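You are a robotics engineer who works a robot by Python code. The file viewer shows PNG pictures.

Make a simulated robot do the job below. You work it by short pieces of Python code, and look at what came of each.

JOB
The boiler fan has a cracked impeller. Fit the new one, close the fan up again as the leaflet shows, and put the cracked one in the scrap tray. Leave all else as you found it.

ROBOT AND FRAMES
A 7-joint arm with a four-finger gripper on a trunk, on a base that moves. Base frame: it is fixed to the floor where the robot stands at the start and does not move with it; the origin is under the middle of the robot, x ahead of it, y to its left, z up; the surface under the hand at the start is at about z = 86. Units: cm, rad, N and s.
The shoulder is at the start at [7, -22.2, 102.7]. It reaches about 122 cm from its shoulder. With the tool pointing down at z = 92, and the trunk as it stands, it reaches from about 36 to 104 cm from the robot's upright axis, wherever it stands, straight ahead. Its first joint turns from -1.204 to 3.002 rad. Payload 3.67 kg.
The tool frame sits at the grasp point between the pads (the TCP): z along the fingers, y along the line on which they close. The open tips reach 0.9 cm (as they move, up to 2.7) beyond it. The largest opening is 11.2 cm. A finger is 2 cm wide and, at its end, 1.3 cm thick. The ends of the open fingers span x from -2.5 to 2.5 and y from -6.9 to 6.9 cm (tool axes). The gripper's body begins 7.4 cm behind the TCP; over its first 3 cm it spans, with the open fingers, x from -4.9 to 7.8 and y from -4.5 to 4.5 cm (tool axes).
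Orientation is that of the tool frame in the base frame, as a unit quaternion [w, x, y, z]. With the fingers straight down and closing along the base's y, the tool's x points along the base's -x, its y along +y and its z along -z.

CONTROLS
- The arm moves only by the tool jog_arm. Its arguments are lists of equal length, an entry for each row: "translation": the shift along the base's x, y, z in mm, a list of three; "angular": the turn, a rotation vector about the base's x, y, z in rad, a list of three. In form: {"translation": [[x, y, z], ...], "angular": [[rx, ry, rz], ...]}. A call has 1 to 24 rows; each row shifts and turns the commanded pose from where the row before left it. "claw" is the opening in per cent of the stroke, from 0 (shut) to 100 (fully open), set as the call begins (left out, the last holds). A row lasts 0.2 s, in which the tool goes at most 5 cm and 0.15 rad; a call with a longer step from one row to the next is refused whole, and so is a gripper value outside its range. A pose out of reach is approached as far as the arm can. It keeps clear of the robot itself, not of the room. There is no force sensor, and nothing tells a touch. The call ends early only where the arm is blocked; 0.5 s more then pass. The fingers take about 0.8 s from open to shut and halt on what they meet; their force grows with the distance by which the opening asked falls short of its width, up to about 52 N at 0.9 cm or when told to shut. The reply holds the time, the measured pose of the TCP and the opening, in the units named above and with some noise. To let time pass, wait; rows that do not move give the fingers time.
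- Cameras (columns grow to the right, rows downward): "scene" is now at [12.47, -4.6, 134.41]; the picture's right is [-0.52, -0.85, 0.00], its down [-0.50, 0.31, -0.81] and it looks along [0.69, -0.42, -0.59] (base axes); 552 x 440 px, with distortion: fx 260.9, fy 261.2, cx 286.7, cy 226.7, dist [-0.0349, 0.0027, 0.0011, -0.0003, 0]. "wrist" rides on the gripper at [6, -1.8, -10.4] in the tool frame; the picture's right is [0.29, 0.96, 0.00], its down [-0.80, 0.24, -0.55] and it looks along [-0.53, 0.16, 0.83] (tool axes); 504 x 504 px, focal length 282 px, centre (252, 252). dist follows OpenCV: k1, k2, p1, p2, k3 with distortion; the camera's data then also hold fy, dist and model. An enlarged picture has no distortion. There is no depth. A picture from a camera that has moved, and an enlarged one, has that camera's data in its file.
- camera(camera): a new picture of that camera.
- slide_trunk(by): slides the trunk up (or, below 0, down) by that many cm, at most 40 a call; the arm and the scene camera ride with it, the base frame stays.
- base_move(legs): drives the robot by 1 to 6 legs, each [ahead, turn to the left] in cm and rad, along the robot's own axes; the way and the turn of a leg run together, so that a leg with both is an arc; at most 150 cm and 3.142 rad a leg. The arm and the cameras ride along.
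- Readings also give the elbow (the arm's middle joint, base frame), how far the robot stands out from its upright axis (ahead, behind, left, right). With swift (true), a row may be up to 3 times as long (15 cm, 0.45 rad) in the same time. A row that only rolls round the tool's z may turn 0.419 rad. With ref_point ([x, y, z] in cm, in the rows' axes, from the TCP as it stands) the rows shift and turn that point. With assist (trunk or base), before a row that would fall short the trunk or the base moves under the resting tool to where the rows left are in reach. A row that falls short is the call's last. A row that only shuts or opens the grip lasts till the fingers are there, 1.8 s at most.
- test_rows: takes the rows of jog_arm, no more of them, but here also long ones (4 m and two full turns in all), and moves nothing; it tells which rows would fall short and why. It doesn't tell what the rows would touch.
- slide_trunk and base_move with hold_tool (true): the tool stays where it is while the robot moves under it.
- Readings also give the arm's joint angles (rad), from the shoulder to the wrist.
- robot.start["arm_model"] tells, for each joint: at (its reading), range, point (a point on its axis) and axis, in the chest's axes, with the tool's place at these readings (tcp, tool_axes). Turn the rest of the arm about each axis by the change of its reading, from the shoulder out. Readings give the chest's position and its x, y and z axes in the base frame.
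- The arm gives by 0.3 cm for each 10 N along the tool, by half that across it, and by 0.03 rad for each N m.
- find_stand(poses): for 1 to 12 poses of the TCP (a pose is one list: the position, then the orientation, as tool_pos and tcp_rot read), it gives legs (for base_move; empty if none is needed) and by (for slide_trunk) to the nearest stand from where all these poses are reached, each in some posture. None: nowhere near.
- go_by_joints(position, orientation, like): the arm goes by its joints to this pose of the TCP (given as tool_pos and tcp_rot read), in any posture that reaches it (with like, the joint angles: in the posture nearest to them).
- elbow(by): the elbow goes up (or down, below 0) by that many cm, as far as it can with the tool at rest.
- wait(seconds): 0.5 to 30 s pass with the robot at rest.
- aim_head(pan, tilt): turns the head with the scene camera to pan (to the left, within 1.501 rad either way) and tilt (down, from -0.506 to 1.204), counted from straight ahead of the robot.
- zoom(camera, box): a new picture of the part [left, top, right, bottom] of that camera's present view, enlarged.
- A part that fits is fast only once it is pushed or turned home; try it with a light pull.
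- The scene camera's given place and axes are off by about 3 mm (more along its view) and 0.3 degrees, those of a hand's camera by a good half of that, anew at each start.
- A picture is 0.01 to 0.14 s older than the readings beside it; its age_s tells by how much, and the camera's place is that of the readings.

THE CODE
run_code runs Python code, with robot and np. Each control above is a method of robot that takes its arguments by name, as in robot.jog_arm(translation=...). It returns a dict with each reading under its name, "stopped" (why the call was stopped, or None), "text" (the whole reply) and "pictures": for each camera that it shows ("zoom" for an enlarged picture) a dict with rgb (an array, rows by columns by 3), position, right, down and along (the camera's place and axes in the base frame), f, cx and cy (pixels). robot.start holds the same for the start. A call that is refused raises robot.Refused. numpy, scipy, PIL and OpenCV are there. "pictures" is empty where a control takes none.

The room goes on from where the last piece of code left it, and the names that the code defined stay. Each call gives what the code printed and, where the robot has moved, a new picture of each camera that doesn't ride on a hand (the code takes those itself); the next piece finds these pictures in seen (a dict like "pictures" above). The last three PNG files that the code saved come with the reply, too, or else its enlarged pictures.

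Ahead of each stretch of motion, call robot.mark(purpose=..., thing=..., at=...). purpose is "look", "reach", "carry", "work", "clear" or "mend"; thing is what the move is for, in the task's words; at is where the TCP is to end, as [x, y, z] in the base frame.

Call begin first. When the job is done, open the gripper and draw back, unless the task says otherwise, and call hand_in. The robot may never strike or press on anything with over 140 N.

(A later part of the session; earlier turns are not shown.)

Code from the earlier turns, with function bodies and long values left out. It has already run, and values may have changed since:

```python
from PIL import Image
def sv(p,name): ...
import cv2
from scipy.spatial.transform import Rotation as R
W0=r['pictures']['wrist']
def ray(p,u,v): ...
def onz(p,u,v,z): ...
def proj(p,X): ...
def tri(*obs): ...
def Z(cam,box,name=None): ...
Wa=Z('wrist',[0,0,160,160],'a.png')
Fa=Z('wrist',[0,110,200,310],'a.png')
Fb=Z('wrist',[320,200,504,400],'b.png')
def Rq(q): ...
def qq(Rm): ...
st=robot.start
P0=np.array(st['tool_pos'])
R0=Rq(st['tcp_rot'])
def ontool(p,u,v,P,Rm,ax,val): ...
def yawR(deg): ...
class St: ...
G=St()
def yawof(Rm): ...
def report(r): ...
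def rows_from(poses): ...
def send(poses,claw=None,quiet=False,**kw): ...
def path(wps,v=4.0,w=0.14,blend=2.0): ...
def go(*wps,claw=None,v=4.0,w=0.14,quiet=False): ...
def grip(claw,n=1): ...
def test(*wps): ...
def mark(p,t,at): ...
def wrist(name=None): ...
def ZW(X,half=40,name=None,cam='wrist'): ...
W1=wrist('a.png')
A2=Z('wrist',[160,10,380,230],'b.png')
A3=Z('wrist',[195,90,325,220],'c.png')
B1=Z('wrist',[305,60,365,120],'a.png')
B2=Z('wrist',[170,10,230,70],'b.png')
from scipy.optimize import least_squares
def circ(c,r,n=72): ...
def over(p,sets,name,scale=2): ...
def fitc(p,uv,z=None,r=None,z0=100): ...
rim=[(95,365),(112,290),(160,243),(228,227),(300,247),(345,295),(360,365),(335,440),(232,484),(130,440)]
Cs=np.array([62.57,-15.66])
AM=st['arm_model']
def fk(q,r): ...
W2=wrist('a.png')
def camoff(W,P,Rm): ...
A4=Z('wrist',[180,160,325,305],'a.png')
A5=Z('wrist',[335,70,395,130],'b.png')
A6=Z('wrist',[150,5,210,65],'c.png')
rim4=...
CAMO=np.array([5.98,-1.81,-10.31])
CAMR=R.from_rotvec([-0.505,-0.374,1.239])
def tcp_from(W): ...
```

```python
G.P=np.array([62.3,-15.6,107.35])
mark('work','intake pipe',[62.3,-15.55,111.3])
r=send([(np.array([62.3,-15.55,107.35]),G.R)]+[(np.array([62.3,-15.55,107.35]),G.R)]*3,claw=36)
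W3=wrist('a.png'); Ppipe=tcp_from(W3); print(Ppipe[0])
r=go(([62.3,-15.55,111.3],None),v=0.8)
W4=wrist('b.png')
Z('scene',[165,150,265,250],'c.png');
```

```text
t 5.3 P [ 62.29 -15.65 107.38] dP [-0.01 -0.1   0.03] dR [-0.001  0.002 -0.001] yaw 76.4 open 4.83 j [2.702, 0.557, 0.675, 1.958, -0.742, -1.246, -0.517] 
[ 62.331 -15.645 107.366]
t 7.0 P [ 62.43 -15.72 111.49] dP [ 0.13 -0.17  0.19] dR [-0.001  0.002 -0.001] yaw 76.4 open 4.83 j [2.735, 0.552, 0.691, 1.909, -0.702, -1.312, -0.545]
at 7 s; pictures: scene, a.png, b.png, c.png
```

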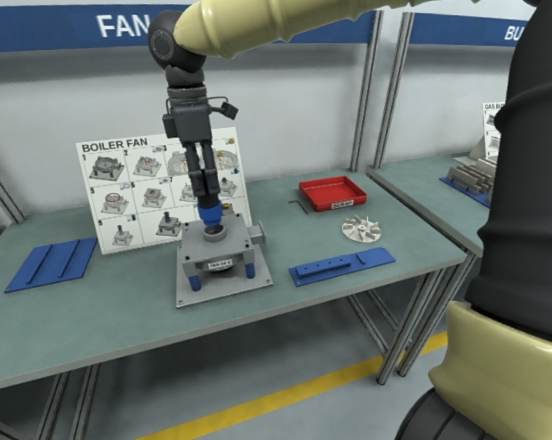

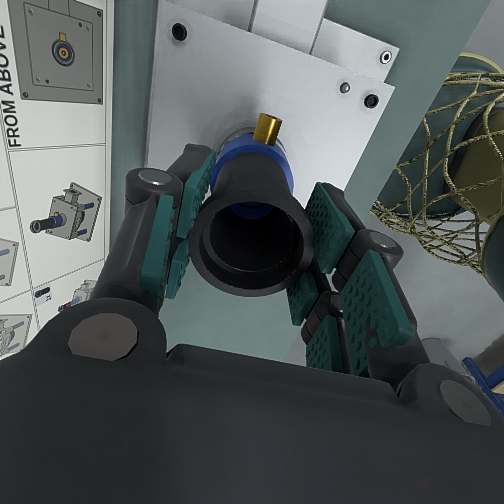

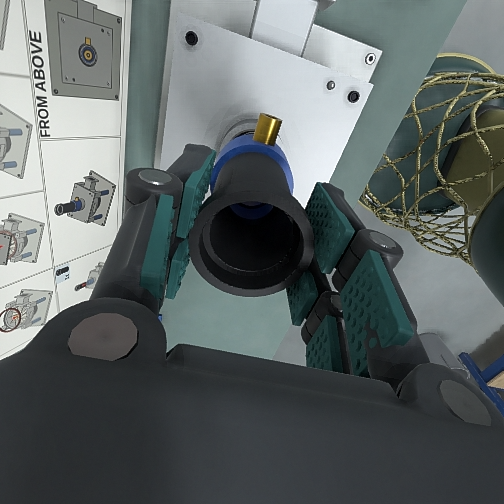

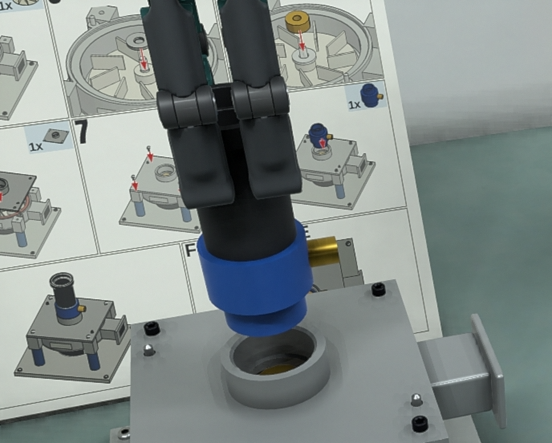

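```python
Sv=Z('scene',[185,200,245,248],'a.png')
print(tcp_from(W4)[0])
Cs2=Cs+np.array([0.1,-0.1])
over(Sv,[circ([*Cs2,105.45],2.55),circ([*Cs2,102.45],2.55),circ([*Cs2,101.0],2.0),circ([*Cs,98.3],2.6),circ([*Cs,98.3],2.05),circ([*Cs,96.5],2.6)],'b.png')
```

```text
[ 62.351 -15.703 111.39 ]
at 7 s; pictures: a.png, b.png
```

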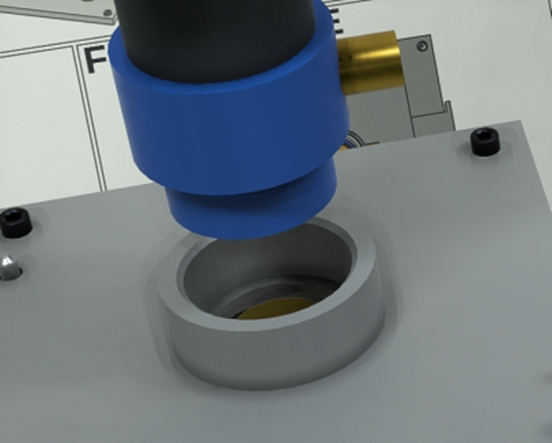

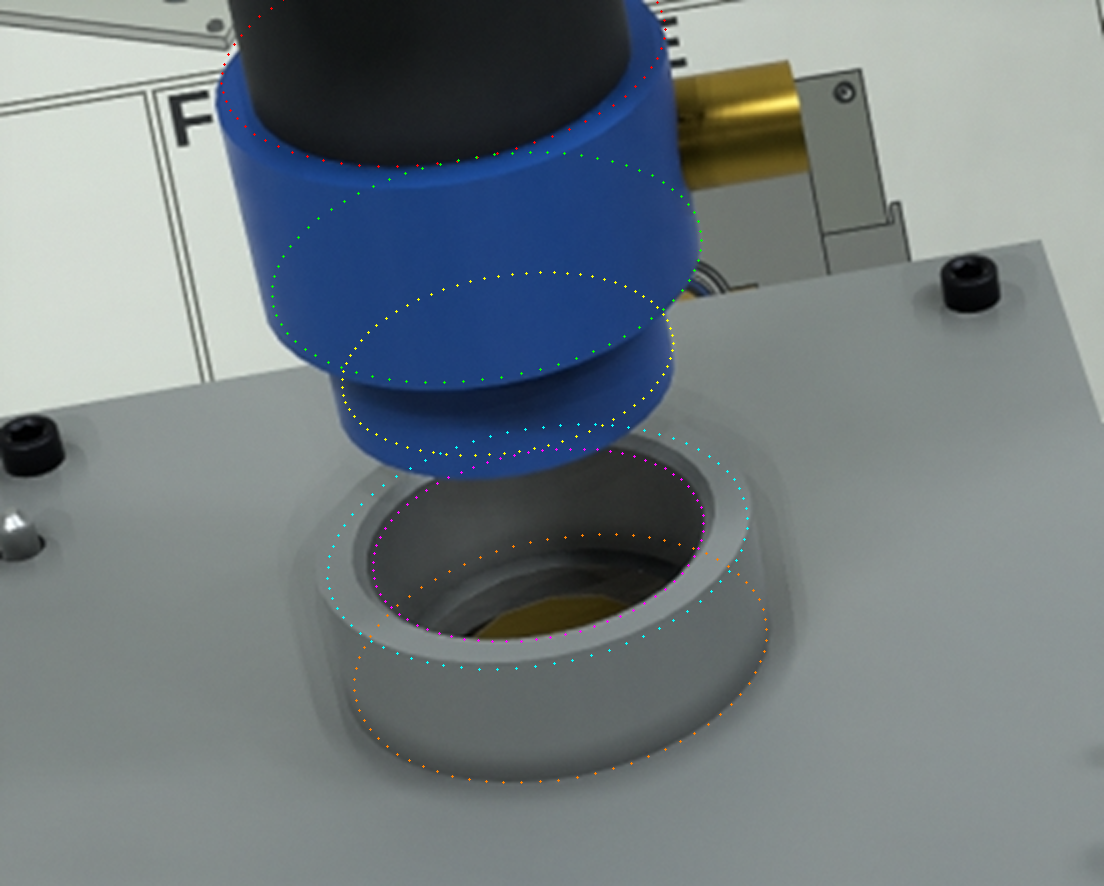

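```python
G.P=np.array([62.35,-15.65,111.4])
mark('carry','intake pipe with venturi',[60,12,97.0])
r=send(path([([61,2,111.4],None),([60.2,10.5,106],None),([60,12,101],None),([60,12,98.2],None)])+[(np.array([60,12,z]),G.R) for z in (97.7,97.3,97.0)])
W5=wrist('a.png');print(tcp_from(W5)[0])
ZW([60,12,90],40,'b.png',cam='scene');
```

```text
t 9.9 P [59.93 11.96 97.06] dP [-0.07 -0.04  0.06] dR [-0.001  0.002 -0.001] yaw 76.4 open 4.83 j [2.529, 0.082, 0.84, 1.874, -0.609, -0.974, -0.246] 
[59.926 11.932 97.056]
at 10 s; pictures: scene, a.png, b.png
```

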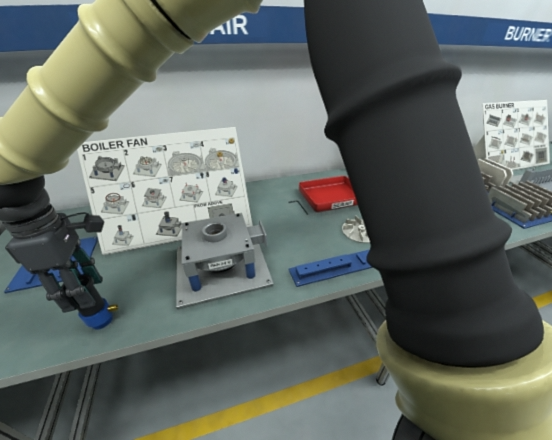

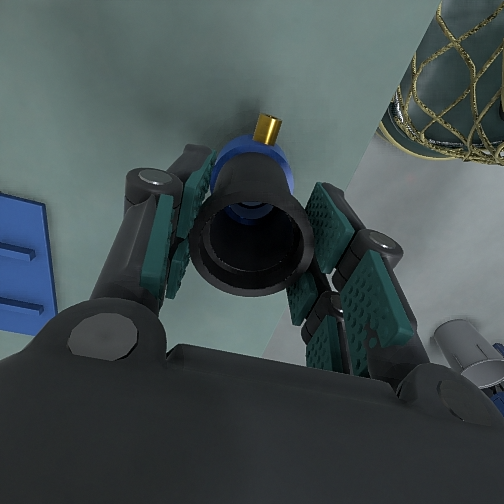

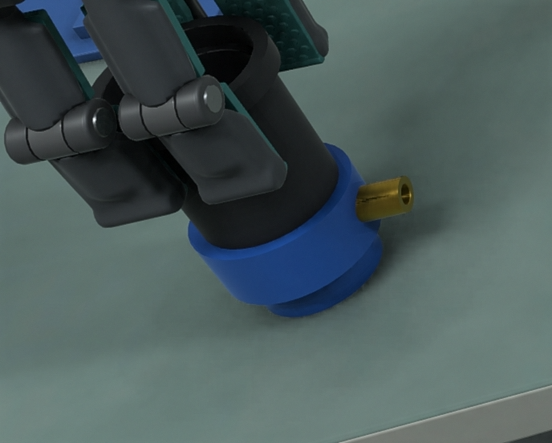

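```python
crop=lambda W:cv2.resize(W['rgb'][100:310,180:330],None,fx=2.5,fy=2.5,interpolation=cv2.INTER_CUBIC)
Image.fromarray(np.hstack([crop(W3),crop(W4),crop(W5)])).save('a.png')
for W in (W3,W4,W5): print(W['rgb'][286:302,250,1])
```

```text
[ 10  11   7  35  60  61  61  60  60  58  57 140 129 128 126 128]
[ 16  16  11  48  71  73  72  73  72  71  65 160 147 145 146 146]
[ 12  12   8  43  59  61  59  58  59  57  54 149 135 135 135 134]
at 10 s; pictures: a.png
```

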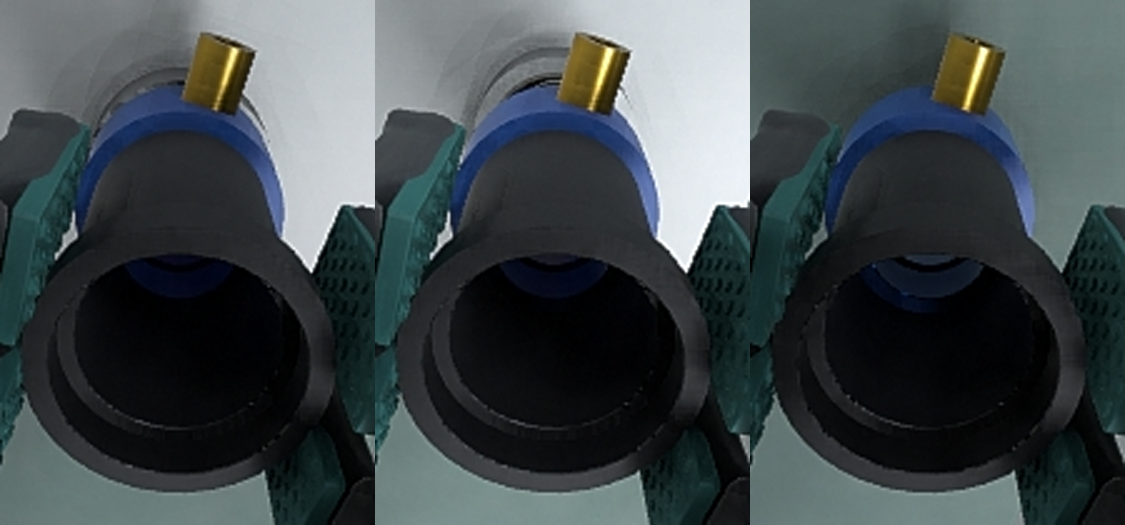

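```python
r=send([(np.array([60,12,96.8]),G.R)])
W6=wrist();print(tcp_from(W6)[0])
```

```text
t 10.3 P [59.94 11.94 97.01] dP [-0.06 -0.06  0.21] dR [-0.002 -0.001 -0.001] yaw 76.4 open 4.83 j [2.527, 0.08, 0.838, 1.874, -0.609, -0.972, -0.246] 
[59.933 11.904 97.006]
at 10 s; pictures: scene
```

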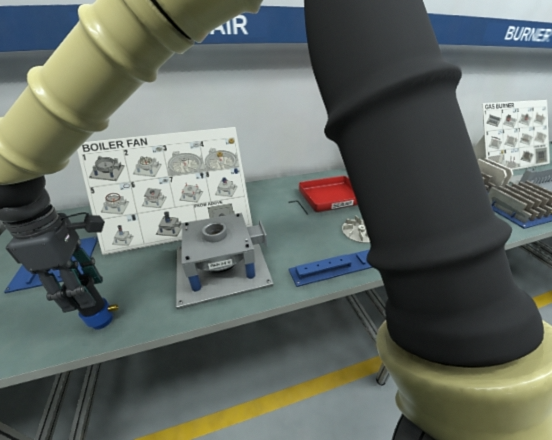

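```python
PIPE_SET=np.array([59.93,11.92,97.0]); PIPE_FAN=np.array([62.33,-15.64,107.36])
SC=dict(FL=np.array([57.54,-7.84]),BL=np.array([70.02,-10.79]),BR=np.array([67.04,-23.22]),FR=np.array([54.54,-20.23]))
def at_screw(xy,z,yaw,off=1.5):
    Rm=yawR(yaw); return np.array([xy[0],xy[1],z])-Rm.apply([off,0,0]),Rm
hov=at_screw(SC['FL'],101.6,-105)
test(([60,12,104],yawR(76.5)),([59,2,104],yawR(-15)),hov,at_screw(SC['FL'],99,-105),at_screw(SC['FL'],99,0),at_screw(SC['FL'],99,100),at_screw(SC['FL'],99,205))
mark('clear','intake pipe with venturi',[60,12,103.5])
r=send([(np.array([60,12,96.95]),G.R)]*2+path([([60,12,103.5],None)],v=3),claw=66)
wrist('a.png');
```

```text
every row is in reach
t 12.1 P [ 60.04  11.98 103.41] dP [ 0.04 -0.02 -0.09] dR [-0.002 -0.001 -0.001] yaw 76.4 open 7.35 j [2.574, 0.113, 0.885, 1.82, -0.569, -1.087, -0.272]
at 12 s; pictures: scene, a.png
```

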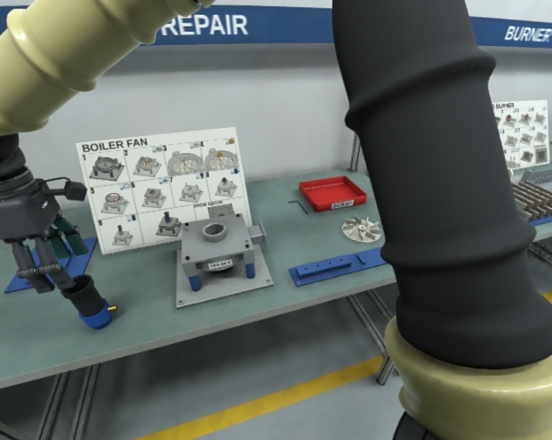

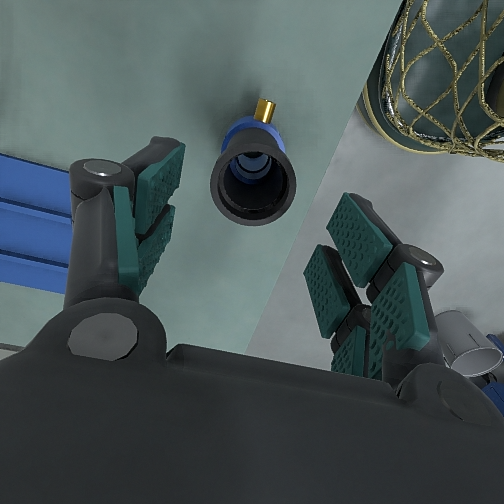

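```python
mark('reach','front left cover screw',hov[0])
r=go(([58.5,-1,103.2],yawR(-14)),hov,claw=20)
print(r['text'])
W7=wrist('a.png');print(tcp_from(W7)[0])
D1=ZW([*SC['FL'],97.6],60,'b.png')
D2=ZW([*SC['FL'],98],30,'c.png',cam='scene')
```

```text
t 17.4 P [ 57.19  -9.37 101.6 ] dP [ 0.038 -0.081  0.   ] dR [-0.002  0.003  0.004] yaw -104.8 open 2.21 j [2.96, -0.082, 0.225, 2.103, 0.049, -0.848, 2.033] 
t: 17.4
tool_pos: [57.19, -9.37, 101.6]
tcp_rot: [0.0, 0.792, 0.61, -0.002]
opening: 2.21
joint angles: [2.96, -0.082, 0.225, 2.103, 0.049, -0.848, 2.033]
elbow: [19.84, -17.15, 153.1]
joints allow a turn about the tool's z of: [0.873, -6.109]
trunk travel left (down, up): [-47.5, 36.5]
robot x, y, heading: [0.08, -0.09, -0.004]
stands out: [63.6, 28.0, 30.0, 30.0]
chest position: [0.09, -0.01, 102.59]
chest axes: [[1.0, 0.0, -0.0001], [0.0, 1.0, -0.0002], [0.0001, 0.0002, 1.0]]
head pan, tilt: [-0.552, 0.63]
[ 57.36   -9.15  101.639]
at 17 s; pictures: scene, a.png, b.png, c.png
```

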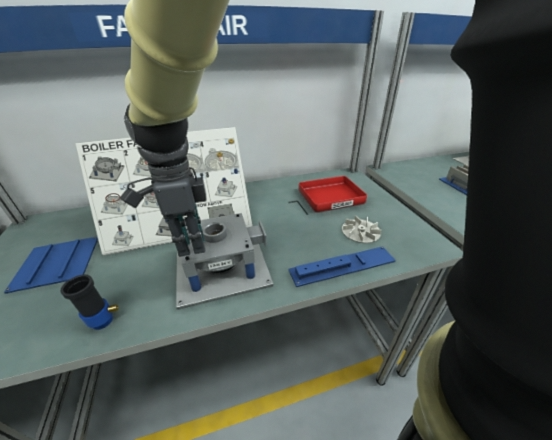

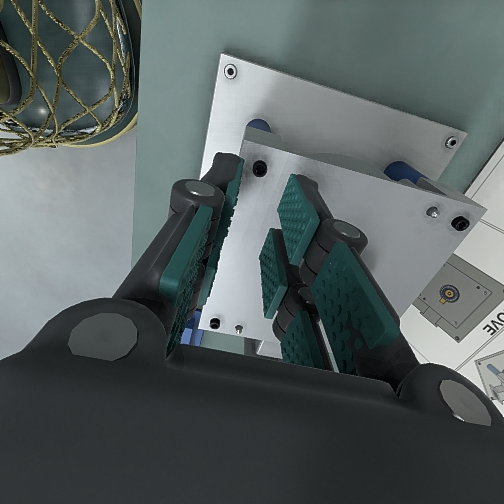

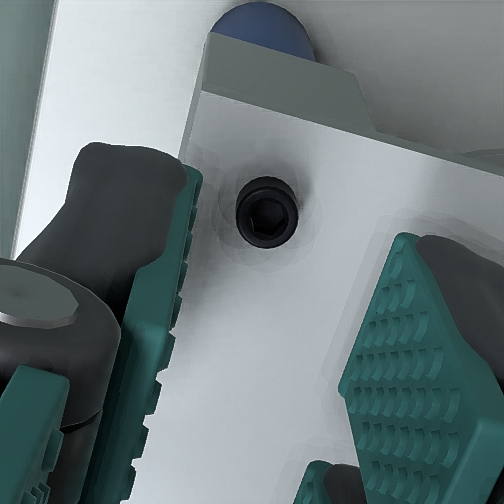

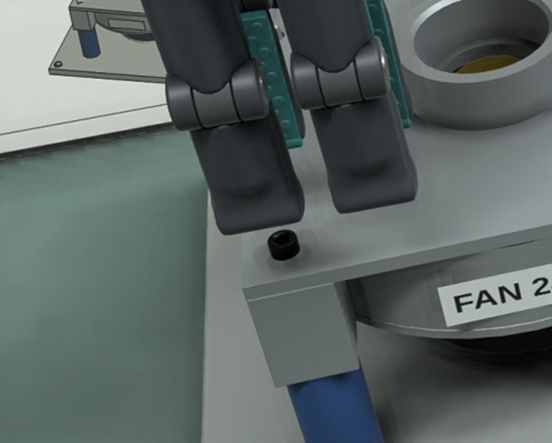

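```python
from scipy import ndimage as ndi
def blob(p,X,thr=None,name=None):
    g=p['rgb'].astype(float).max(2); u,v=proj(p,X)[0]
    if thr is None: thr=75
    m=ndi.binary_fill_holes(ndi.binary_opening(ndi.gaussian_filter(g,0.7)<thr,iterations=1))
    lab,n=ndi.label(m); cs=ndi.center_of_mass(m,lab,range(1,n+1)); ar=ndi.sum(m,lab,range(1,n+1))
    best=min([i for i in range(n) if ar[i]>100],key=lambda i:np.hypot(cs[i][1]-u,cs[i][0]-v))
    mm=lab==best+1
    if name:
        im=p['rgb'].copy(); im[mm^ndi.binary_erosion(mm)]=(255,0,0); Image.fromarray(im).save(name)
    return cs[best][1],cs[best][0],ar[best]
OBS=[]
def addobs(name,p,X,view,thr=None,dbg=None):
    u,v,a=blob(p,X,thr,dbg); OBS.append((name,p,u,v,view)); print(name,round(u,1),round(v,1),a,onz(p,u,v,X[2])); return u,v
zc=96.35
addobs('FL',Wa,[*SC['FL'],zc],0);addobs('BL',Wa,[*SC['BL'],zc],0)
for k in SC: addobs(k,A2,[*SC[k],zc],1)
addobs('FR',A5,[*SC['FR'],zc],2);addobs('BR',A6,[*SC['BR'],zc],2)
addobs('FL',D1,[*SC['FL'],zc],3,dbg='a.png')
D3=ZW([*SC['BL'],zc],30); addobs('BL',D3,[*SC['BL'],zc],3,dbg='b.png')
D4=ZW([*SC['FR'],zc],30); addobs('FR',D4,[*SC['FR'],zc],3,dbg='c.png')
Pm=np.array(G.last['tool_pos']);Rm=Rq(G.last['tcp_rot'])
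print(camoff(W7,Pm,Rm))
Pt,Rt=tcp_from(W7)
for uv,y in [((202,172),-1.105),((397,235),1.105),((339,388),1.105),((309,462),1.105)]: print(ontool(D1,*uv,Pt,Rt,1,y))
```

```text
FL 112.7 23.4 1053.0 [57.6   -7.879 96.35 ]
BL 65.2 427.8 649.0 [ 70.102 -10.818  96.35 ]
FL 299.4 471.1 202.0 [57.554 -7.753 96.35 ]
BL 39.1 398.8 294.0 [ 70.008 -10.721  96.35 ]
BR 92.3 64.7 562.0 [ 67.027 -23.195  96.35 ]
FR 420.3 183.7 403.0 [ 54.528 -20.239  96.35 ]
FR 304.2 266.7 11797.0 [ 54.564 -20.252  96.35 ]
BR 245.1 237.0 16082.0 [ 67.107 -23.198  96.35 ]
FL 266.2 211.9 3706.0 [57.735 -7.723 96.35 ]
BL 303.1 244.5 14741.0 [ 70.377 -10.717  96.35 ]
FR 279.2 255.4 6647.0 [ 54.795 -20.269  96.35 ]
(array([  6.225,  -1.709, -10.356]), array([-0.505, -0.373,  1.24 ]))
[ 2.508 -1.105  2.462]
[2.494 1.105 2.376]
[0.61  1.105 2.343]
[-0.464  1.105  2.424]
at 17 s; pictures: a.png, b.png, c.png
```

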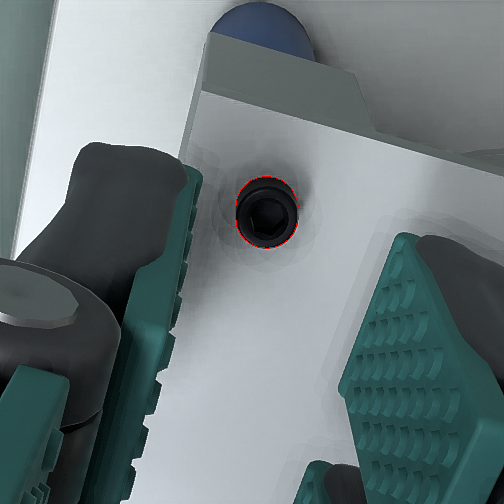

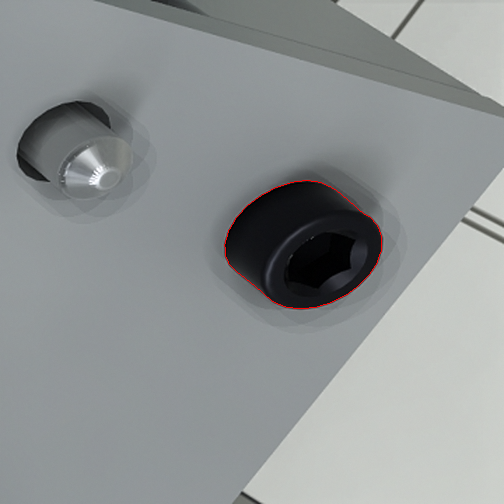

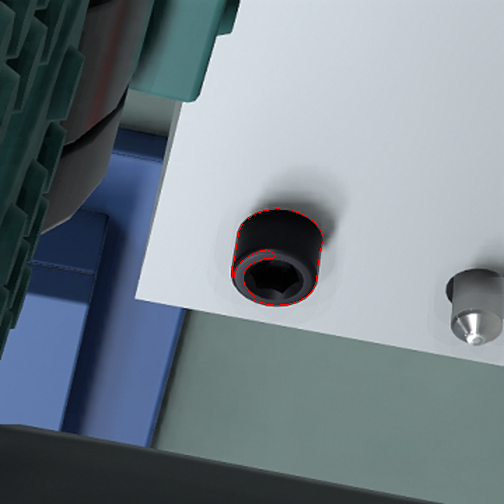

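```python
def camR(p): return R.from_matrix(np.array([p['right'],p['down'],p['along']]).T)
def adj(p,dt=np.zeros(3),dr=np.zeros(3),mr=np.zeros(3)):
    q=dict(p); Rc=R.from_rotvec(dr)*camR(p)*R.from_rotvec(mr); M=Rc.as_matrix()
    q['right'],q['down'],q['along']=M[:,0],M[:,1],M[:,2]; q['position']=np.array(p['position'])+dt; return q
SG=dict(FL=(-1,1),BL=(1,1),BR=(1,-1),FR=(-1,-1))
def ba(OBS,s_fix=None):
    views=sorted(set(o[4] for o in OBS)); nv=len(views)
    def f(x):
        cx,cy,cz,th,s=x[:5]; mr=x[5:8]; mt=x[8:11]; res=[]
        if s_fix: res.append((s-s_fix)/0.001)
        for name,p,u,v,vw in OBS:
            k=11+6*views.index(vw); q=adj(p,x[k:k+3]+camR(p).apply(mt),x[k+3:k+6],mr)
            X=np.array([cx,cy,cz])+R.from_euler('z',th).apply([SG[name][0]*s/2,SG[name][1]*s/2,0])
            res+=list((proj(q,X)[0]-[u,v])/p['f']/0.0006)
        res+=list(mr/0.003)+list(mt/0.17)
        for i in range(nv): k=11+6*i; res+=list(x[k:k+3]/0.08)+list(x[k+3:k+6]/0.0012)
        return np.array(res)
    s=least_squares(f,np.r_[62.3,-15.5,96.35,-0.235,12.8,np.zeros(6+6*nv)]); return s
s=ba(OBS); print(s.x[:5],np.degrees(s.x[3]),s.x[5:8],s.x[8:11]); print(s.x[11:].reshape(-1,6)); print(s.fun[:2*len(OBS)])
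big=lambda W,b,k=5:cv2.resize(W['rgb'][b[1]:b[3],b[0]:b[2]],None,fx=k,fy=k,interpolation=cv2.INTER_CUBIC)
Image.fromarray(np.hstack([big(W1,(305,170,405,270)),big(W3,(280,165,380,265))])).save('a.png')
```

```text
[ 62.391 -15.427  96.591  -0.233  12.749] -13.351294287340114 [-0.002 -0.003 -0.001] [-0.01   0.033  0.022]
[[-0.02   0.021 -0.058  0.     0.    -0.   ]
 [ 0.025 -0.012  0.035  0.    -0.     0.001]
 [-0.002  0.012  0.023  0.     0.    -0.001]
 [-0.004 -0.022 -0.    -0.     0.001 -0.001]]
[-0.119  0.183  0.226 -0.354  1.843  0.366  0.557 -0.219 -0.862 -0.571
 -1.034  0.537 -0.065  0.406  0.06  -0.326  0.863  0.24  -0.253 -0.522
 -0.93   0.366]
at 17 s; pictures: a.png
```

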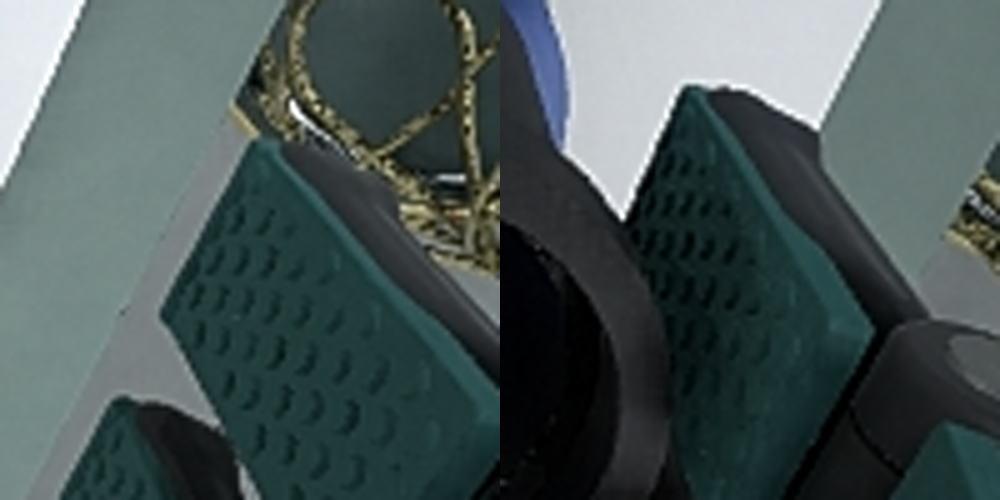

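```python
MR=s.x[5:8].copy(); MT=s.x[8:11].copy(); BAx=s.x.copy()
def cal(p): return adj(p,camR(p).apply(MT),np.zeros(3),MR)
def toolray(p,u,v):
    Rt=camR(p)*CAMR.inv(); o,d=ray(cal(p),u,v); return Rt.inv().apply(d)
# pad-corner observations: picture,u,v,side,xc,outward sign,half opening,id
PO=[(Fb,222,42,1,2.5,1,5.6,0),(Fb,165,131,1,.5,-1,5.6,0),(Fb,138,174,1,-.5,1,5.6,0),(Fb,93,245,1,-2.5,-1,5.6,0),
    (Fa,319,68,-1,2.5,1,5.6,0),(Fa,314,192,-1,.5,-1,5.6,0),(Fa,310,245,-1,-.5,1,5.6,0),
    (D1,202,172,-1,2.5,1,1.105,1),(D1,397,235,1,2.5,1,1.105,1),(D1,339,388,1,.5,-1,1.105,1),(D1,309,462,1,-.5,1,1.105,1)]
def f(x):
    o=np.array([x[0],x[1],-10.35]);res=[]
    for p,u,v,sd,xc,sg,h,i in PO:
        X=np.array([xc-sg*x[2],sd*(h+x[3]),x[4+i]]); d=toolray(p,u,v); w=X-o
        res+=list(w-d*(w@d))
    return res
q=least_squares(f,[6,-1.8,0,0,.9,2.5]); print(q.x,np.abs(q.fun).max())
```

```text
[ 6.015 -1.8    0.021  0.02   0.725  2.488] 0.038667588308616274
at 17 s; pictures: none, as the robot has not moved
```

```python
CO=np.array([6.015,-1.80,-10.35])
def hand(p):
    Rt=camR(p)*CAMR.inv(); return cal(p)['position']-Rt.apply(CO),Rt
C=BAx[:2].copy(); TH=BAx[3]; SIDE=BAx[4]; ZH=BAx[2]; ZCOV=ZH-0.25
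def fan(u,v): return C+R.from_euler('z',TH).apply([u,v,0])[:2]
SC={k:fan(SG[k][0]*SIDE/2,SG[k][1]*SIDE/2) for k in SG}; print(SC)
HL=[]
def sync(name=None):
    W=wrist(name); P,Rt=hand(W); HL.append((P,Rt,np.array(G.last['tool_pos']),G.P.copy()))
    print('hand',P,'-cmd',P-G.P,'-read',P-np.array(G.last['tool_pos']),'dR',(Rt*G.R.inv()).as_rotvec()); G.H=P; G.HR=Rt; return W
sync()
X=onz(cal(D1),266.2,211.9,ZH); print(X, G.HR.inv().apply(X-G.H))
for W in (W0,W1,W2,W3,W4,W5,W6): print(hand(W)[0])
```

```text
{'FL': array([57.661, -7.752]), 'BL': array([ 70.065, -10.696]), 'BR': array([ 67.121, -23.101]), 'FR': array([ 54.717, -20.157])}
hand [ 57.332  -9.221 101.599] -cmd [ 0.18   0.068 -0.001] -read [ 0.142  0.149 -0.001] dR [-0.002  0.002  0.003]
[57.673 -7.721 96.591] [ 1.547 -0.047  5.005]
[ 62.094  14.214 119.99 ]
[ 62.396 -15.353 114.732]
[ 62.359 -15.561 107.312]
[ 62.357 -15.574 107.326]
[ 62.377 -15.632 111.35 ]
[59.952 12.004 97.015]
[59.959 11.975 96.966]
at 17 s; pictures: none, as the robot has not moved
```

```python
G.P=G.H.copy(); SXY=X[:2].copy(); ZG=ZH+2.38
p,q_=at_screw(SXY,ZG,-105)
mark('reach','front left cover screw',p)
r=go((p,q_),v=1.5)
W=sync(); E1=ZW([*SXY,ZH],45,'a.png')
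u,v,a=blob(E1,[*SXY,ZH]); X=onz(cal(E1),u,v,ZH); print(X,G.HR.inv().apply(X-G.H))
ZW([*SXY,ZH+1],30,'b.png',cam='scene');
```

```text
t 18.5 P [57.14 -9.21 99.09] dP [-0.145 -0.04   0.119] dR [0.    0.    0.002] yaw -104.9 open 2.21 j [2.927, -0.086, 0.229, 2.126, 0.044, -0.789, 2.039] 
hand [57.185 -9.309 99.004] -cmd [-0.1   -0.139  0.033] -read [ 0.045 -0.099 -0.086] dR [-0.002  0.003  0.004]
[57.586 -7.917 96.591] [1.455 0.038 2.409]
at 18 s; pictures: scene, a.png, b.png
```

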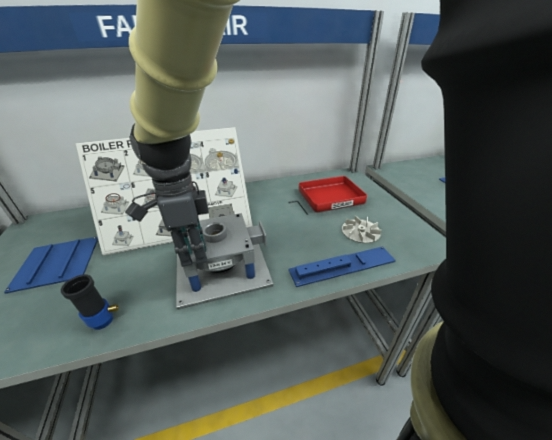

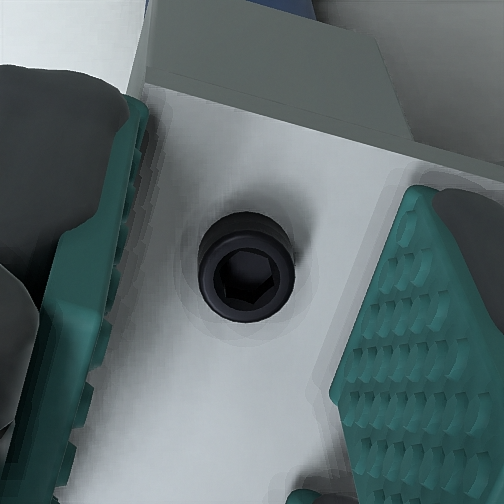

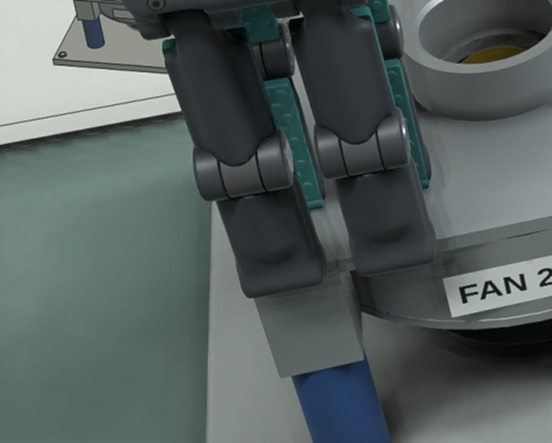

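```python
def turn(deg,piv,dz=0.0,w=0.14,claw=None,quiet=False,pre=0):
    L=abs(np.radians(deg))/w; n=int(np.ceil(L+1)); wt=np.ones(n)
    if n>2: wt[0]=wt[-1]=.5
    u=np.cumsum(wt)/wt.sum(); poses=[(G.P.copy(),G.R)]*pre; c=np.array([piv[0],piv[1],0])
    for t in u:
        Rz=R.from_euler('z',deg*t,degrees=True); poses.append((c+Rz.apply(G.P-c)+[0,0,dz*t],Rz*G.R))
    kw=dict(swift=True) if w>0.149 else {}
    return send(poses,claw,quiet,**kw)
PIV=G.P+G.R.apply([1.46,0.03,0])
mark('work','front left cover screw',G.P)
grip(0)
def ZH_(loc,half,name=None):
    p=robot.camera(camera='wrist')['pictures']['wrist']; P,Rt=hand(p); return ZW(P+Rt.apply(loc),half,name)
E2=ZH_([1.5,0,2.3],45,'a.png')
r=turn(90,PIV)
sync(); E3=ZH_([1.5,0,2.3],45,'b.png')
```

```text
t 19.0 P [57.36 -9.22 98.97] dP [ 0.075 -0.05  -0.001] dR [ 0.001 -0.002  0.002] yaw -104.9 open 0.84 j [2.927, -0.086, 0.229, 2.128, 0.044, -0.785, 2.039] 
t 21.9 P [59.04 -8.08 98.96] dP [-0.054  0.094 -0.011] dR [-0.002 -0.002 -0.003] yaw -15.2 open 0.84 j [2.765, 0.251, 0.499, 2.084, -0.511, -0.892, 1.007] 
hand [59.173 -8.307 98.862] -cmd [ 0.079 -0.133 -0.109] -read [ 0.133 -0.227 -0.098] dR [ 0.     0.001 -0.002]
at 22 s; pictures: scene, a.png, b.png
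```

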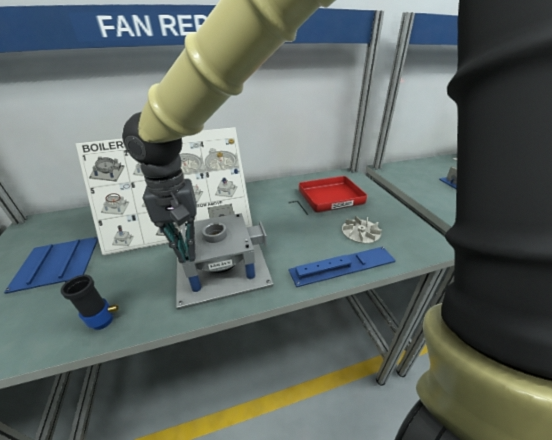

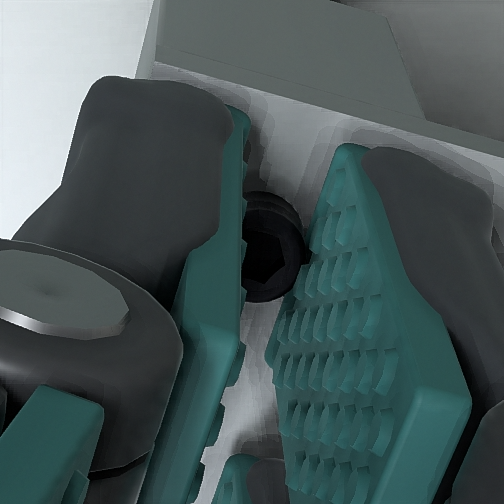

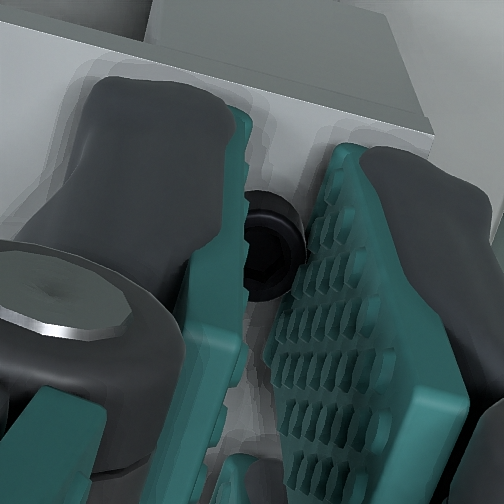

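```python
def enh(p,b,k=4,g=0.45):
    a=p['rgb'][b[1]:b[3],b[0]:b[2]].astype(float)/255
    return cv2.resize((np.clip(a*2.2,0,1)**g*255).astype(np.uint8),None,fx=k,fy=k,interpolation=cv2.INTER_CUBIC)
Image.fromarray(np.hstack([enh(E2,(200,180,320,320)),enh(E3,(200,180,320,320))])).save('a.png')
```

```text
at 22 s; pictures: a.png
```

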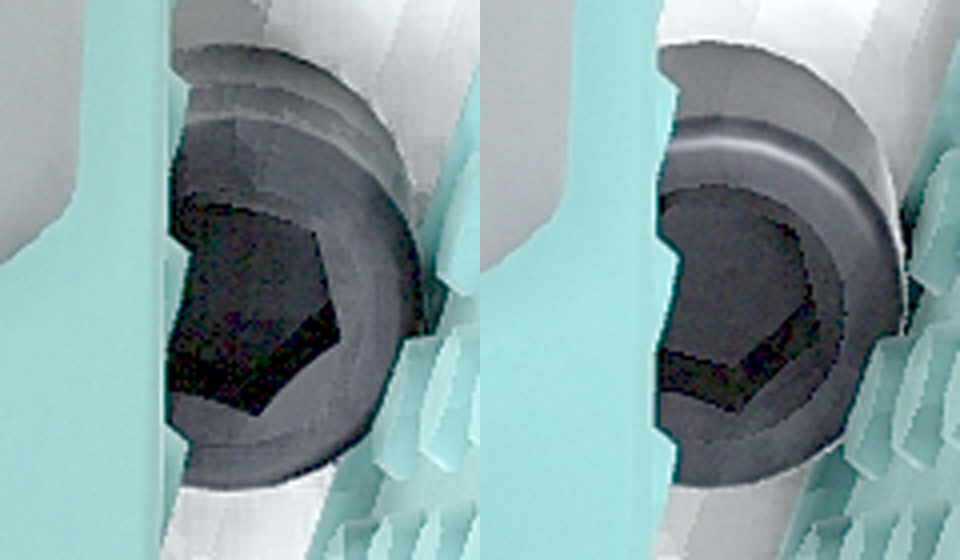

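```python
print(G.last['joints allow a turn about the tool\'s z of'] if 'joints allow a turn about the tool\'s z of' in G.last else G.last['text'])
r=turn(225,PIV,dz=0.07,w=0.24)
print(r['text'])
sync('b.png'); E4=ZH_([1.5,0,2.3],45,'a.png')
ZW([*SXY,ZH+1],25,'c.png',cam='scene');
```

```text
[2.269, -4.538]
t 25.9 P [56.35 -8.57 99.  ] dP [-0.063 -0.098 -0.041] dR [ 0.005 -0.003  0.009] yaw -149.5 open 0.84 j [2.239, 0.714, 1.216, 2.145, -1.098, -1.403, -2.37] 
t: 25.9
tool_pos: [56.35, -8.57, 99.0]
tcp_rot: [-0.002, 0.965, 0.263, 0.002]
opening: 0.84
joint angles: [2.239, 0.714, 1.216, 2.145, -1.098, -1.403, -2.37]
elbow: [40.27, -53.18, 127.22]
joints allow a turn about the tool's z of: [6.283, -0.698]
trunk travel left (down, up): [-47.5, 36.5]
robot x, y, heading: [0.08, -0.09, -0.004]
stands out: [62.9, 28.0, 30.0, 62.5]
chest position: [0.01, -0.07, 102.56]
chest axes: [[1.0, -0.0001, -0.0004], [0.0001, 1.0, 0.0005], [0.0004, -0.0005, 1.0]]
head pan, tilt: [-0.552, 0.63]
hand [56.318 -8.705 98.898] -cmd [-0.095 -0.233 -0.143] -read [-0.032 -0.135 -0.102] dR [ 0.005 -0.002  0.006]
at 26 s; pictures: scene, b.png, a.png, c.png
```

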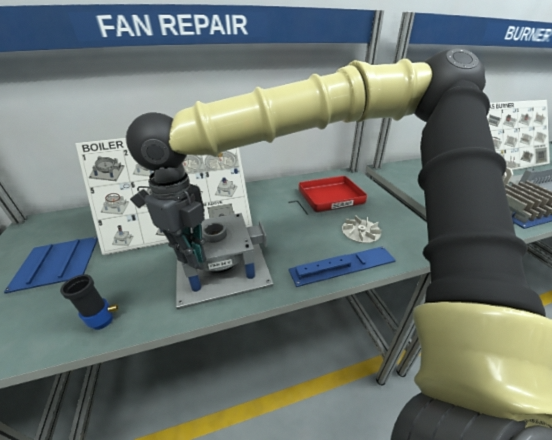

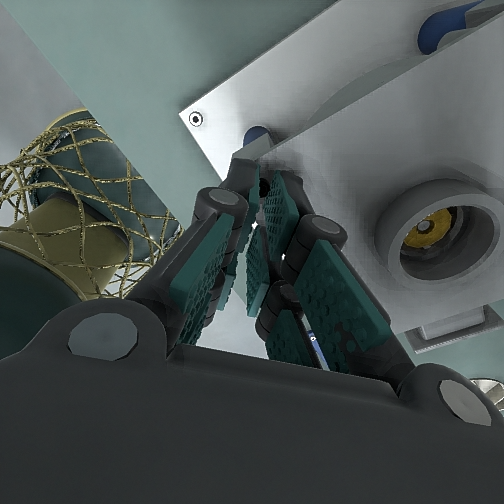

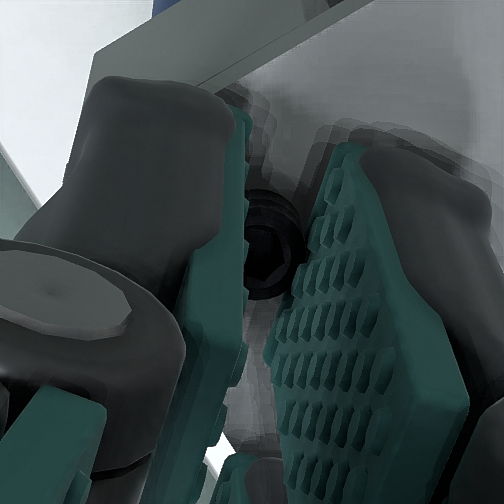

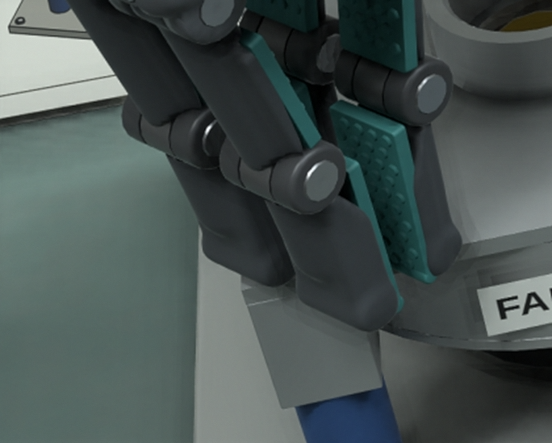

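```python
Wb4=wrist()
r=send([(G.P+[0,0,0.15],G.R),(G.P+[0,0,0.3],G.R)])
Waf=sync('b.png'); E5=ZH_([1.5,0,2.3],45,'a.png')
def shift(Wa_,Wb_,b):
    a=cv2.cvtColor(Wa_['rgb'],cv2.COLOR_RGB2GRAY).astype(np.float32)[b[1]:b[3],b[0]:b[2]];c=cv2.cvtColor(Wb_['rgb'],cv2.COLOR_RGB2GRAY).astype(np.float32)[b[1]:b[3],b[0]:b[2]]
    M=np.eye(2,3,dtype=np.float32); cc,M=cv2.findTransformECC(a,c,M,cv2.MOTION_TRANSLATION,(3,100,1e-6),None,3); return M[:,2],cc
print(shift(Wb4,Waf,(380,170,500,290)))
Xc=np.array([*C,98.1]); print(proj(Wb4,Xc-[0,0,0.3])-proj(Wb4,Xc))
```

```text
t 26.4 P [56.35 -8.56 99.01] dP [-0.063 -0.088 -0.331] dR [-0.    -0.     0.002] yaw -149.9 open 0.84 j [2.241, 0.712, 1.215, 2.143, -1.094, -1.405, -2.367] 
hand [56.33  -8.63  99.031] -cmd [-0.083 -0.159 -0.31 ] -read [-0.02  -0.07   0.021] dR [ 0.001 -0.001  0.002]
(array([-0.662,  0.977], dtype=float32), 0.9943288096347457)
[[-3.565 -3.36 ]]
at 26 s; pictures: scene, b.png, a.png
```

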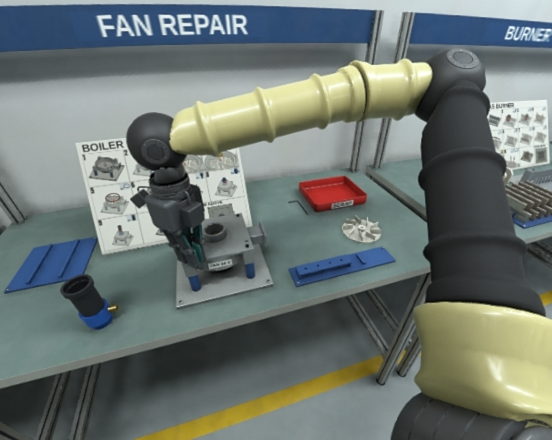

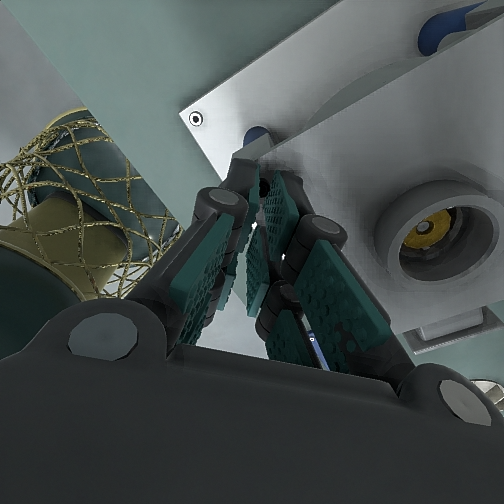

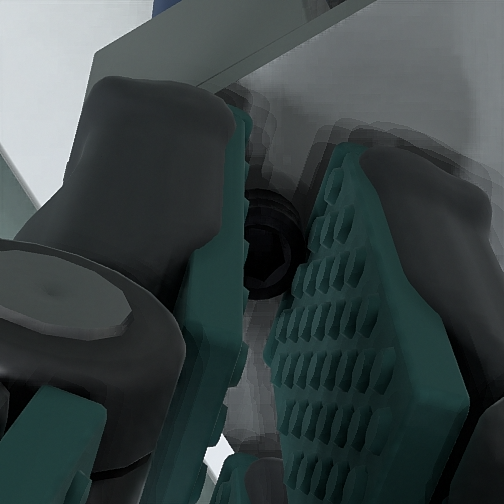

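```python
def turnp(deg,piv,zf,w=0.3):
    """poses turning about the vertical through piv; zf(t) gives the height"""
    L=abs(np.radians(deg))/w; n=int(np.ceil(L+1)); wt=np.ones(n)
    if n>2: wt[0]=wt[-1]=.5
    u=np.cumsum(wt)/wt.sum(); poses=[]; c=np.array([piv[0],piv[1],0])
    for t in u:
        Rz=R.from_euler('z',deg*t,degrees=True); P=c+Rz.apply(G.P-c); P[2]=zf(t); poses.append((P,Rz*G.R))
    return poses
def wind(deg,piv,z1,claw=18,w=0.33,quiet=True):
    z0=G.P[2]
    return send([(G.P.copy(),G.R)]+turnp(deg,piv,lambda t:z0+(z1-z0)*t,w),claw,quiet,swift=True)
def drive(deg,piv,rise,bias,claw=0,w=0.3,quiet=True):
    z0=G.P[2]
    return send([(G.P.copy(),G.R)]+turnp(deg,piv,lambda t:z0+rise*t+bias*min(1,t*4),w),claw,quiet,swift=True)
mark('work','front left cover screw',G.P)
r=wind(-350,PIV,ZG+0.03,quiet=False)
sync(); E6=ZH_([1.5,0,2.3],45,'a.png')
u,v,a=blob(E6,G.H+G.HR.apply([1.5,0,2.3])); print(u,v,a, blob(E1,[*SXY,ZH]))
print(ontool(cal(E6),u,v,G.H,G.HR,2,2.38))
```

```text
t 31.2 P [56.44 -8.85 99.03] dP [-0.114 -0.167  0.029] dR [-0.002 -0.005 -0.002] yaw -140.1 open 2.01 j [2.962, -0.192, 0.176, 2.145, 0.213, -0.789, 2.503] 
hand [56.422 -8.876 98.859] -cmd [-0.133 -0.193 -0.142] -read [-0.018 -0.026 -0.171] dR [-0.002 -0.006 -0.001]
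257.41042590578195 216.80344741025854 11951.0 (np.float64(246.10378305992634), np.float64(266.34092177212364), np.float64(8961.0))
[ 1.702 -0.066  2.38 ]
at 31 s; pictures: scene, a.png
```

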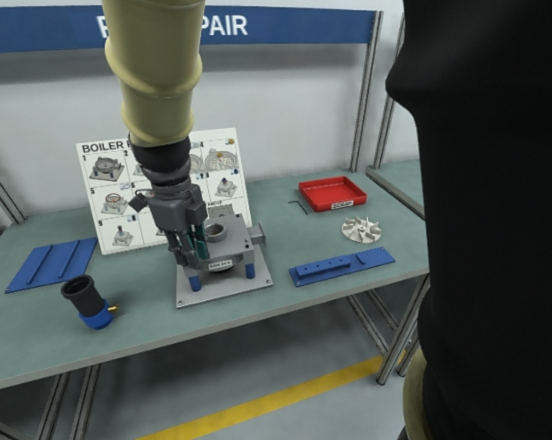

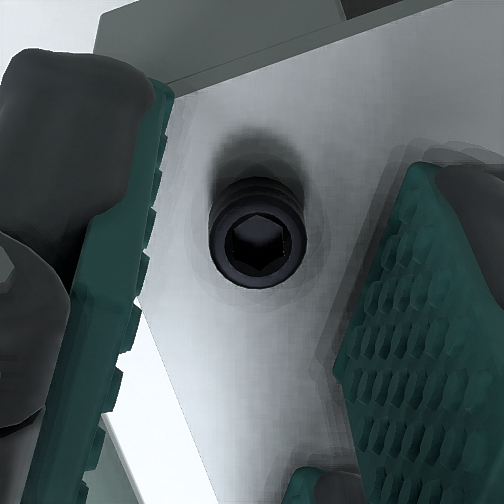

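```python
r=drive(360,PIV,0.08,0.22,quiet=False)
Wk=[sync('b.png')]; E7=ZH_([1.5,0,2.3],45,'a.png')
```

```text
t 36.6 P [56.48 -8.85 99.29] dP [-0.074 -0.167 -0.011] dR [0.001 0.004 0.002] yaw -139.9 open 0.72 j [2.201, 0.726, 1.258, 2.14, -1.11, -1.438, -2.534] 
hand [56.434 -8.939 99.063] -cmd [-0.12  -0.256 -0.238] -read [-0.046 -0.089 -0.227] dR [0.003 0.002 0.001]
at 37 s; pictures: scene, b.png, a.png
```

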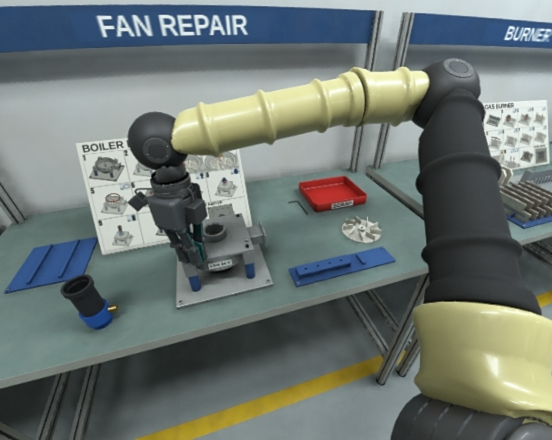

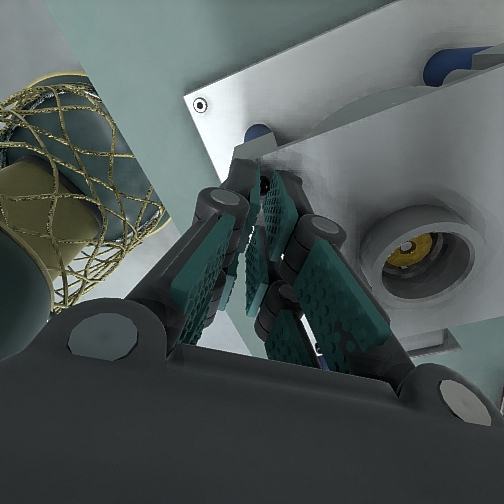

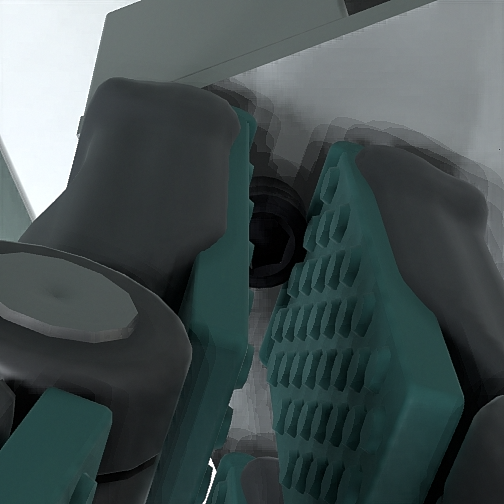

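```python
def efit(items,x0,rs=(10,6,3,2),prior=None,dbg=None,minG=1.5):
    """items: list of (picture, fn); fn(x)->list of (Nx3 polyline, polarity); fits x by edge search"""
    x=np.array(x0,float); ims=[ndi.gaussian_filter(p['rgb'].astype(float),(1,1,0)) for p,_ in items]
    for Rr in rs:
        tg=[]
        for (p,fn),im in zip(items,ims):
            for X,pol in fn(x):
                uv=proj(p,X); t=np.gradient(uv,axis=0); t/=np.linalg.norm(t,axis=1)[:,None]+1e-9; n=np.c_[t[:,1],-t[:,0]]
                ss=np.arange(-Rr-1,Rr+1.01,0.25); S=uv[:,None,:]+ss[None,:,None]*n[:,None,:]
                prof=np.stack([ndi.map_coordinates(im[...,c],[S[...,1],S[...,0]],order=1,mode='nearest') for c in range(3)],-1)
                g=(prof[:,8:]-prof[:,:-8])/2
                gm=np.linalg.norm(g,axis=2)/1.7 if pol==0 else pol*g.mean(2)
                k=gm.argmax(1); ok=(gm.max(1)>minG)&(k>0)&(k<gm.shape[1]-1)&(uv.min(1)>2)&(uv[:,0]<im.shape[1]-3)&(uv[:,1]<im.shape[0]-3)
                tg.append((uv+ss[4:-4][k][:,None]*n,n,ok))
        def f(x):
            res=[];i=0
            for p,fn in items:
                for X,pol in fn(x):
                    q,n,ok=tg[i];i+=1; res.append((((proj(p,X)-q)*n).sum(1))[ok])
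            if prior is not None: res.append(np.atleast_1d(prior(x)))
            return np.concatenate(res)
        s=least_squares(f,x,loss='cauchy',f_scale=max(0.6,Rr/4)); x=s.x
    if dbg:
        for (p,fn),nm in zip(items,dbg):
            if nm: over(p,[X for X,_ in fn(x)],nm)
    return x,float(np.median(np.abs(s.fun))),len(s.fun)
def arc(c,r,a0=0,a1=360,n=48):
    t=np.radians(np.linspace(a0,a1,n)); return np.c_[c[0]+r*np.cos(t),c[1]+r*np.sin(t),np.full(n,c[2])]
def seg(a,b,n=30): return np.linspace(a,b,n)
def F3(u,v,z): return np.array([*fan(u,v),z])
print(np.degrees(TH))
# cover outline, from the first overhead view
cA2=cal(A2); cA2=adj(A2,BAx[17:20]+camR(A2).apply(MT),BAx[20:23],MR)
for uv in [(66,14),(462,159),(314,495),(14,414)]:
    X=onz(cA2,*uv,ZCOV); print(R.from_euler('z',-TH).apply(X-[*C,0]))
for uv in [(376,161),(82,416)]:
    X=onz(cA2,*uv,ZCOV+0.85); print('dowel',R.from_euler('z',-TH).apply(X-[*C,0]))
Image.fromarray(np.hstack([enh(E6,(150,0,400,320),2,0.6),enh(E7,(150,0,400,320),2,0.6)])).save('a.png')
```

```text
-13.351294287340114
[ 7.532 -7.49  96.341]
[-7.601 -7.582 96.341]
[-7.595  7.519 96.341]
[ 7.44   7.562 96.341]
dowel [-4.314 -6.566 97.191]
dowel [ 4.297  6.368 97.191]
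at 37 s; pictures: a.png
```

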